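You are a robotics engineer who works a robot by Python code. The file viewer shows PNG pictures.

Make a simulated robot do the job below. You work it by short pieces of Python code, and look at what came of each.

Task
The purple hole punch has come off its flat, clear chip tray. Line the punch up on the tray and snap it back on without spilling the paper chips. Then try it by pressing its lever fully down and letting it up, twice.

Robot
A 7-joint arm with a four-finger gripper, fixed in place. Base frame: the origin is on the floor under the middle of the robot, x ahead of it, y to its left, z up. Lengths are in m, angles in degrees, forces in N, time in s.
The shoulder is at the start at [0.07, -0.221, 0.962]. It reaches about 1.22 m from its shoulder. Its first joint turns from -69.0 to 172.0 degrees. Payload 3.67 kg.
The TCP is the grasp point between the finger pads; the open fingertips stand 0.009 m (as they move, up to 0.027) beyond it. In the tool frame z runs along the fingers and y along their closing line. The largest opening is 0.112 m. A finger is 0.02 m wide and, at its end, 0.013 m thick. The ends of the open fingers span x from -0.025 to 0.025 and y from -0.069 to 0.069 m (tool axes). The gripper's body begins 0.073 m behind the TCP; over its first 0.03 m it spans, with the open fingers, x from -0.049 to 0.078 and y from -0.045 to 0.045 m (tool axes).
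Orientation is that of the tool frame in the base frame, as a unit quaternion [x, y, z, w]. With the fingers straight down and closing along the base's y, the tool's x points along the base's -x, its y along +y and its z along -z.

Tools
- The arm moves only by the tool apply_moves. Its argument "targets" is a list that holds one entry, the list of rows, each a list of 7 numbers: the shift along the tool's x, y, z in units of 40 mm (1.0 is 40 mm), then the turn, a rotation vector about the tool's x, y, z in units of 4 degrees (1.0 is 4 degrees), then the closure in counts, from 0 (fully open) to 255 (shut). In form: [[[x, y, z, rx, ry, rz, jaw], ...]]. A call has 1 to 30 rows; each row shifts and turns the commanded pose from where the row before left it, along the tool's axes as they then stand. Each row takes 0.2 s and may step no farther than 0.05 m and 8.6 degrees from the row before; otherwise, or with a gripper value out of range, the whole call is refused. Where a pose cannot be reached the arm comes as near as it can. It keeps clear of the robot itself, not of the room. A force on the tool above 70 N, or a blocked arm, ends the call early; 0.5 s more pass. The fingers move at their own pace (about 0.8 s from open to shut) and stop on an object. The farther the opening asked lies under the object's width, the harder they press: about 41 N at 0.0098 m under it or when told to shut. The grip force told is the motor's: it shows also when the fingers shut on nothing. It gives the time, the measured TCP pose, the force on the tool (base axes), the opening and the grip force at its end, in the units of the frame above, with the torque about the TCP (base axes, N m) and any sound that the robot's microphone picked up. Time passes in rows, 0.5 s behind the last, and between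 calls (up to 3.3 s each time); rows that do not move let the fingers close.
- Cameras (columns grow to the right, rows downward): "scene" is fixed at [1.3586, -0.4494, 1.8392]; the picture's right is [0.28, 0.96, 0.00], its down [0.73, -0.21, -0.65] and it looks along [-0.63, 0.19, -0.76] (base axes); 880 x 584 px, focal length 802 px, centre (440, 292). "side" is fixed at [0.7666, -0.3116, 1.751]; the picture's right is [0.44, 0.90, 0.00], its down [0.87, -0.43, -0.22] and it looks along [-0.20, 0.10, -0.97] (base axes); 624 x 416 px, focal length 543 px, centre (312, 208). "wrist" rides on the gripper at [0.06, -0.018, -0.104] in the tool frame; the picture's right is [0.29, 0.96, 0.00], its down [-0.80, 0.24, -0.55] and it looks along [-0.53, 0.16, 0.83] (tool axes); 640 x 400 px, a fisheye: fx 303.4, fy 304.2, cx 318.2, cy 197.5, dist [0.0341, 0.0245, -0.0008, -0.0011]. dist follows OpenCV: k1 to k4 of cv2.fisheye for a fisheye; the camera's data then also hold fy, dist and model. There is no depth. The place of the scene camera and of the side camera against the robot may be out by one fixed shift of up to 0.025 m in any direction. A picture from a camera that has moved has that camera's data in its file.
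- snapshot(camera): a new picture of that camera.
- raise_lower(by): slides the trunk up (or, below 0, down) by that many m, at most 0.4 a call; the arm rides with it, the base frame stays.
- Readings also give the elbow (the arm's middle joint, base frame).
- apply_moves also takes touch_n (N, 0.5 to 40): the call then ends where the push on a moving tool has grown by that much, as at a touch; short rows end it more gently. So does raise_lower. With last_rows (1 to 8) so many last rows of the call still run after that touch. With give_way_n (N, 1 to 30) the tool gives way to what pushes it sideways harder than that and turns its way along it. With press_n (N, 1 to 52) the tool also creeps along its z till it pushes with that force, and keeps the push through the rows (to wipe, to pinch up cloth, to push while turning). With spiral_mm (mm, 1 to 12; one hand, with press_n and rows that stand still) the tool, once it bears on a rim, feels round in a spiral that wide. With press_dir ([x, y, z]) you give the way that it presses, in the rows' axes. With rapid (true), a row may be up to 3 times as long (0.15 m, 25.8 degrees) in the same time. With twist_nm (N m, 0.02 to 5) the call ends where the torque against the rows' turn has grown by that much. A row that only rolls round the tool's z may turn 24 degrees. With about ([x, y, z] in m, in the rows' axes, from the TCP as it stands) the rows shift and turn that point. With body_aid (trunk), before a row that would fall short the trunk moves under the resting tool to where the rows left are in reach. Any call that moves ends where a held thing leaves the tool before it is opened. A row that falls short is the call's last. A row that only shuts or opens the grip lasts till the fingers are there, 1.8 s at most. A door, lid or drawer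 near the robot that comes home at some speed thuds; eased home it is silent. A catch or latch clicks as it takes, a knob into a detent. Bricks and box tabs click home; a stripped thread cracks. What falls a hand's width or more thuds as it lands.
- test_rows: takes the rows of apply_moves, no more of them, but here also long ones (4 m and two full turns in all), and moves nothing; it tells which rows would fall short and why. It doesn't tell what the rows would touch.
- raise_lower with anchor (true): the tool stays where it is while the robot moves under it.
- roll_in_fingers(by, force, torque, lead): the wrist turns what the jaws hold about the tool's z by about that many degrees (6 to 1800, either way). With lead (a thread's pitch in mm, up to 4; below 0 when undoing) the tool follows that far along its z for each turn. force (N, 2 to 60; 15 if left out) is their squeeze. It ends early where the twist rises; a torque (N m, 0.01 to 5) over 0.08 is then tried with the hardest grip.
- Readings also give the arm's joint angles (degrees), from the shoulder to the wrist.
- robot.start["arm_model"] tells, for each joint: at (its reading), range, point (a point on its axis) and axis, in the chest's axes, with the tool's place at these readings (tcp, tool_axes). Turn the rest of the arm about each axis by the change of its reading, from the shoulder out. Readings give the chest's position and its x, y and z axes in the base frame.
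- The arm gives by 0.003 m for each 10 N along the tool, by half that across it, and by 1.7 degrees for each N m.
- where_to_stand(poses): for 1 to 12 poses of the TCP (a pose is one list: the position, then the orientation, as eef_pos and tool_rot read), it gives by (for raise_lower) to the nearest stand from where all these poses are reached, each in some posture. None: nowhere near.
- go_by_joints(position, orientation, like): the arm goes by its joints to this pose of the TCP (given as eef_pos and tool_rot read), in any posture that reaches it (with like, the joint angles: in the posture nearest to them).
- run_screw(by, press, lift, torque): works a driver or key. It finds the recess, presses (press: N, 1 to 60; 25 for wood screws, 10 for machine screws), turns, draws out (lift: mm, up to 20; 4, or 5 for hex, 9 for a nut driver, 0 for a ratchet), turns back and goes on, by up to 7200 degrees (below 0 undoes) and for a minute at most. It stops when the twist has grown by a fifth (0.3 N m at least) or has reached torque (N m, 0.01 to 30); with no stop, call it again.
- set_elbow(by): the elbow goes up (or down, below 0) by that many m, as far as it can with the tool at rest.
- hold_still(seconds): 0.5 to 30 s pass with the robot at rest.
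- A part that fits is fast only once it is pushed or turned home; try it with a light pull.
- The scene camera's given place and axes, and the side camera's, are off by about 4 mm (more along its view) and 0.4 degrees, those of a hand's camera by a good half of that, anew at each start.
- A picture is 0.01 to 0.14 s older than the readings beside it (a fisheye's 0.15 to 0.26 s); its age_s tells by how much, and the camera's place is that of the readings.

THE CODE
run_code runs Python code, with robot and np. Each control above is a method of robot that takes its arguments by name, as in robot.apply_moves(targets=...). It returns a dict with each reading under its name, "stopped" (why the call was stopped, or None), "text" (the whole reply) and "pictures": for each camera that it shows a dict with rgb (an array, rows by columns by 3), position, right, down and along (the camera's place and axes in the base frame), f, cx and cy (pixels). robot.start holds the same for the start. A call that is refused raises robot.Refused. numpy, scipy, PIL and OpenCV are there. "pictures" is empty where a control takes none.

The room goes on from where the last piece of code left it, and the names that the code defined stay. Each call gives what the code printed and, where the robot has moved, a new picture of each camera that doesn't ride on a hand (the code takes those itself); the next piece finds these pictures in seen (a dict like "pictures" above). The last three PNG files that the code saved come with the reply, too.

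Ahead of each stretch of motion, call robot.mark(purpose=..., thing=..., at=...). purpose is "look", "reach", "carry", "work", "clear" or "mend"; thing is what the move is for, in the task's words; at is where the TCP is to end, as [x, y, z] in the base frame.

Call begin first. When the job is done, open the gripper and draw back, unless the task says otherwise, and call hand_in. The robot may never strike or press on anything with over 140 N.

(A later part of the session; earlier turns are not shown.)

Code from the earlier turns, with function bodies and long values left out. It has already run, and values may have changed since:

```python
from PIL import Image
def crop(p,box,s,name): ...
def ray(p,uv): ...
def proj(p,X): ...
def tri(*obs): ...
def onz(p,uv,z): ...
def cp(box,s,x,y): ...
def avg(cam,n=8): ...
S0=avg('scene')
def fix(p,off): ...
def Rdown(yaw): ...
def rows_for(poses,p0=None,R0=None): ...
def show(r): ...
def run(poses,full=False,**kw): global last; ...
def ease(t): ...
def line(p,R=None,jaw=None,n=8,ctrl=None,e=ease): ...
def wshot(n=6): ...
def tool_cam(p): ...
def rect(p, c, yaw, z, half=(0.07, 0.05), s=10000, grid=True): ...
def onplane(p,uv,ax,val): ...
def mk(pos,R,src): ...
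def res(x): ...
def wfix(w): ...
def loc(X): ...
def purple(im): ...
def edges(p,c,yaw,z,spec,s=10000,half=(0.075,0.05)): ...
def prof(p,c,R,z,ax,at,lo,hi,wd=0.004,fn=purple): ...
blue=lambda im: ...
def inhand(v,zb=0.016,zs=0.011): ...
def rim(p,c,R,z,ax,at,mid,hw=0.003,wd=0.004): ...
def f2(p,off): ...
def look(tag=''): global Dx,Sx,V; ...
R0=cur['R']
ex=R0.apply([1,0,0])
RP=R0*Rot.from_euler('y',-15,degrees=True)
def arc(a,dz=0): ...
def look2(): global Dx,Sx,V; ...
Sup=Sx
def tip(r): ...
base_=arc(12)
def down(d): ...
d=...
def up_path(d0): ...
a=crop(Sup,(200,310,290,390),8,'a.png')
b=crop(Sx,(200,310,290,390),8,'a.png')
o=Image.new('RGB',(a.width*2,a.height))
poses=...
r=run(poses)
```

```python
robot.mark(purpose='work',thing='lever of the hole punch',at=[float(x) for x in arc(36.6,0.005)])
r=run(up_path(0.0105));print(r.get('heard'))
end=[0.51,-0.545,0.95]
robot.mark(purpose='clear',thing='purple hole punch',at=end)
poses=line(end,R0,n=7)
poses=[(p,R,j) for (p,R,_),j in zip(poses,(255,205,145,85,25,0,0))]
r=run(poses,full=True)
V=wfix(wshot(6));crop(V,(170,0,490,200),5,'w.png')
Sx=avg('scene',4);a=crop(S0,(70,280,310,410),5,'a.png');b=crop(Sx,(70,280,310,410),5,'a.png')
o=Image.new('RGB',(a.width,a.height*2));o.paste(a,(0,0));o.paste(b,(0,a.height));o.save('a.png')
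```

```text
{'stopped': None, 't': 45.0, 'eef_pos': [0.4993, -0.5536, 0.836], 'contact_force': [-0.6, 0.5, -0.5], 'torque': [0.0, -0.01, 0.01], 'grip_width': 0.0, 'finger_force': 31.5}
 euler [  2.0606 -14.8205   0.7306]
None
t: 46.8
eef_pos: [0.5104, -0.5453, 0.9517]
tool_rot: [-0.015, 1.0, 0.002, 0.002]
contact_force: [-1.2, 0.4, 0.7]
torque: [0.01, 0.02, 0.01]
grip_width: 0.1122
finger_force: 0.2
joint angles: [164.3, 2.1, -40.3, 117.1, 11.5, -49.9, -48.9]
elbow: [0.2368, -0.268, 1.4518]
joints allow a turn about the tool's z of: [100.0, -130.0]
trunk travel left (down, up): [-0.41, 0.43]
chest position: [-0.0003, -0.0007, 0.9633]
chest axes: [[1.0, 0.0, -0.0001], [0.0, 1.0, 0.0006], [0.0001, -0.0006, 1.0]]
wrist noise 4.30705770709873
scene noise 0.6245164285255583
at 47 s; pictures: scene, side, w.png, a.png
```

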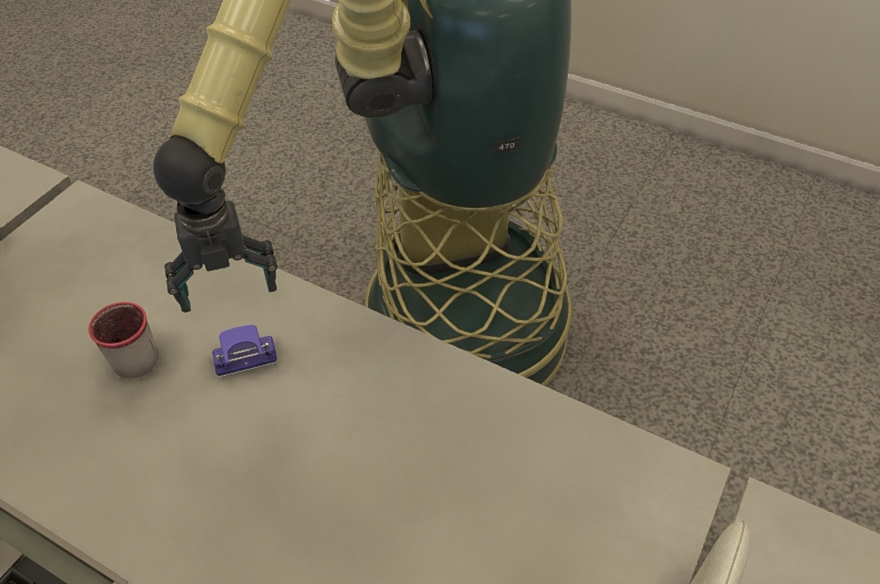

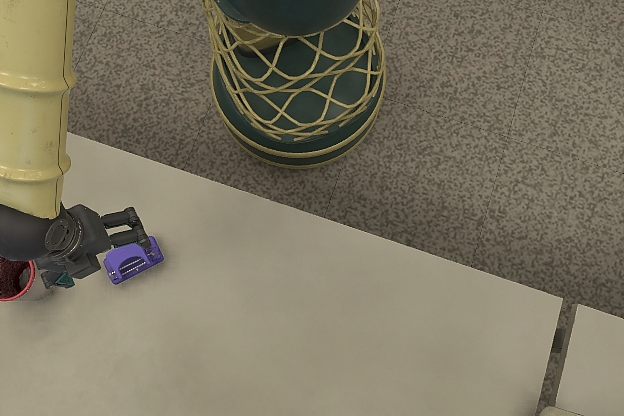

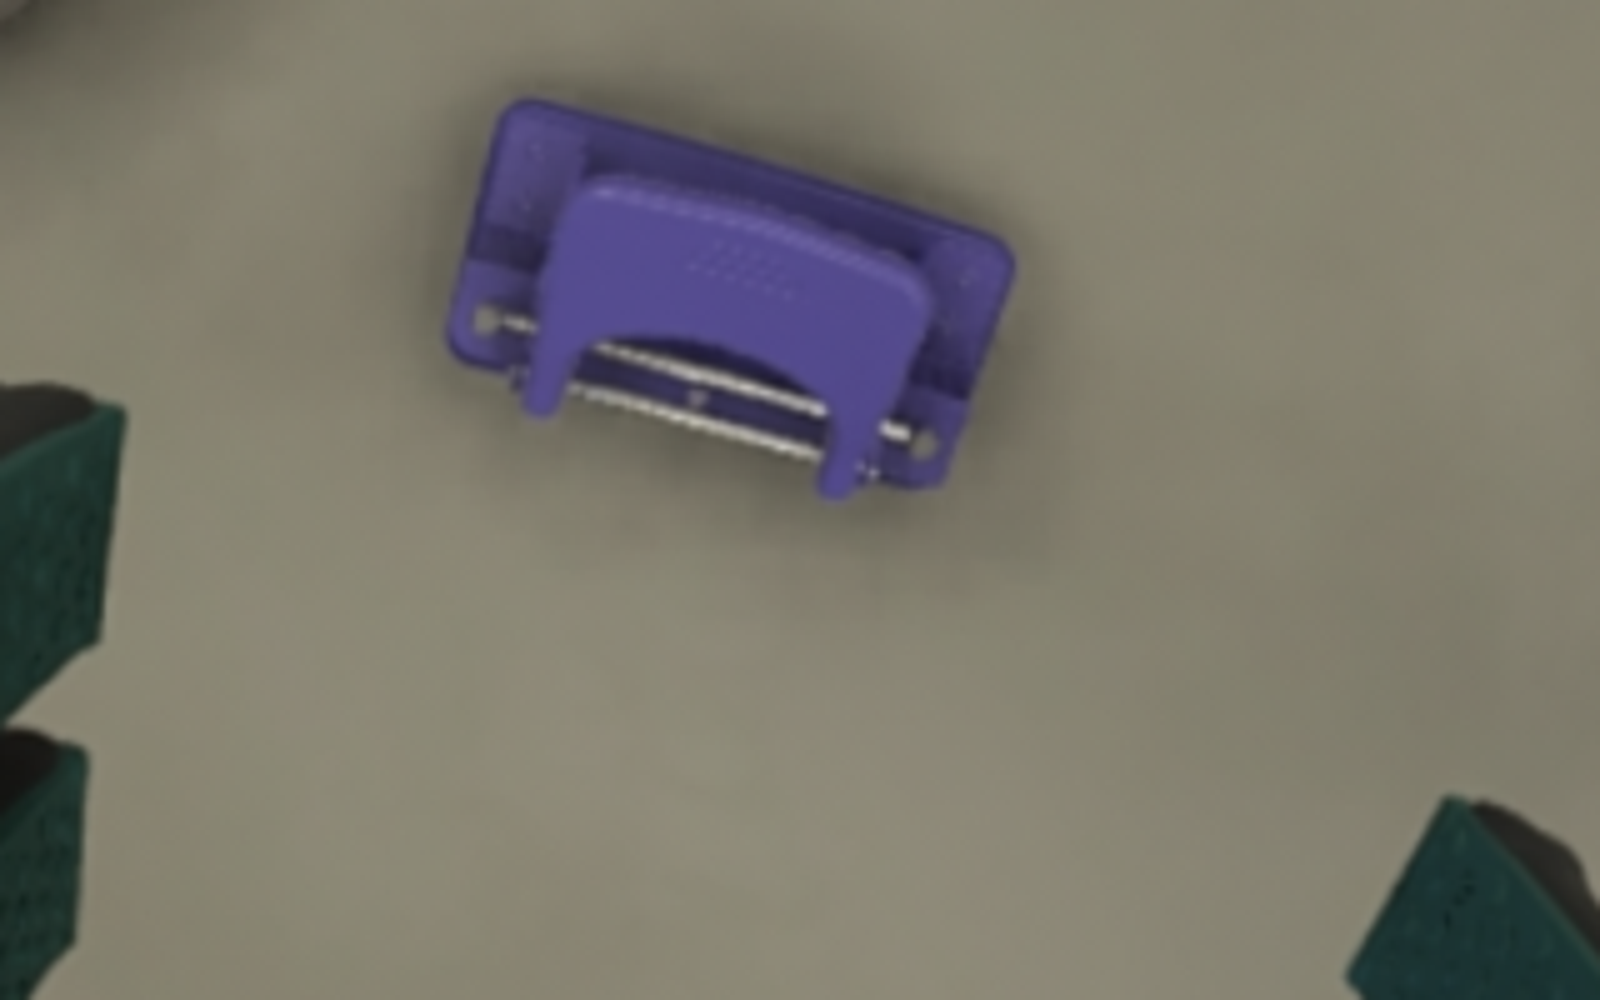

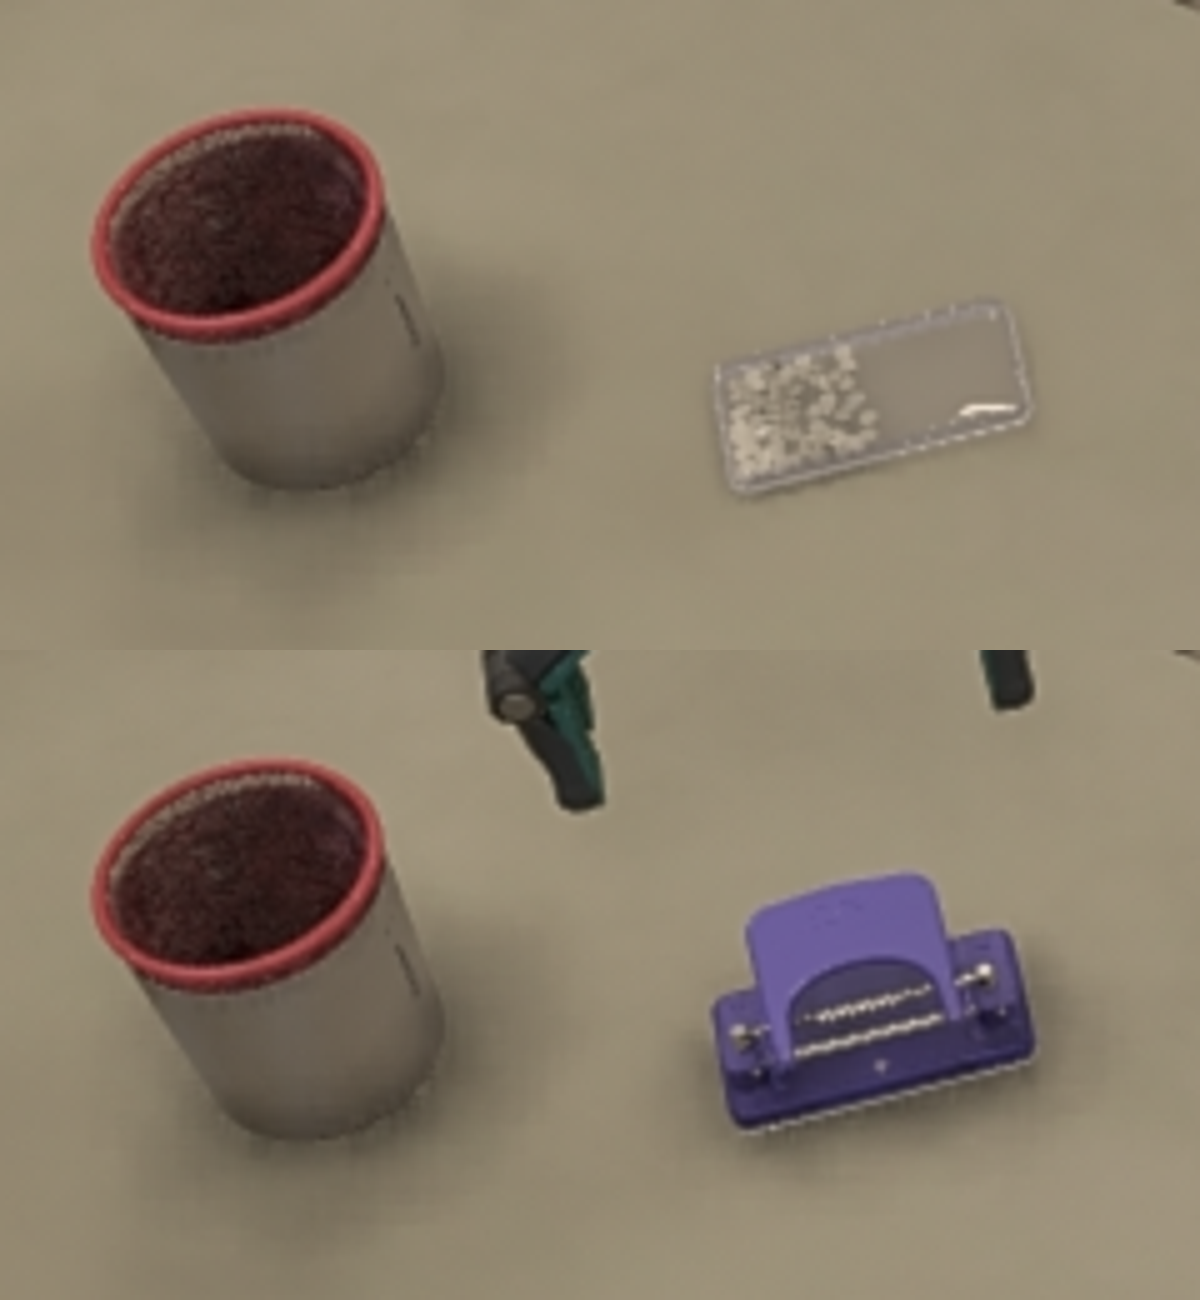

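Request:
hand_in()

```text
Handed in.
```

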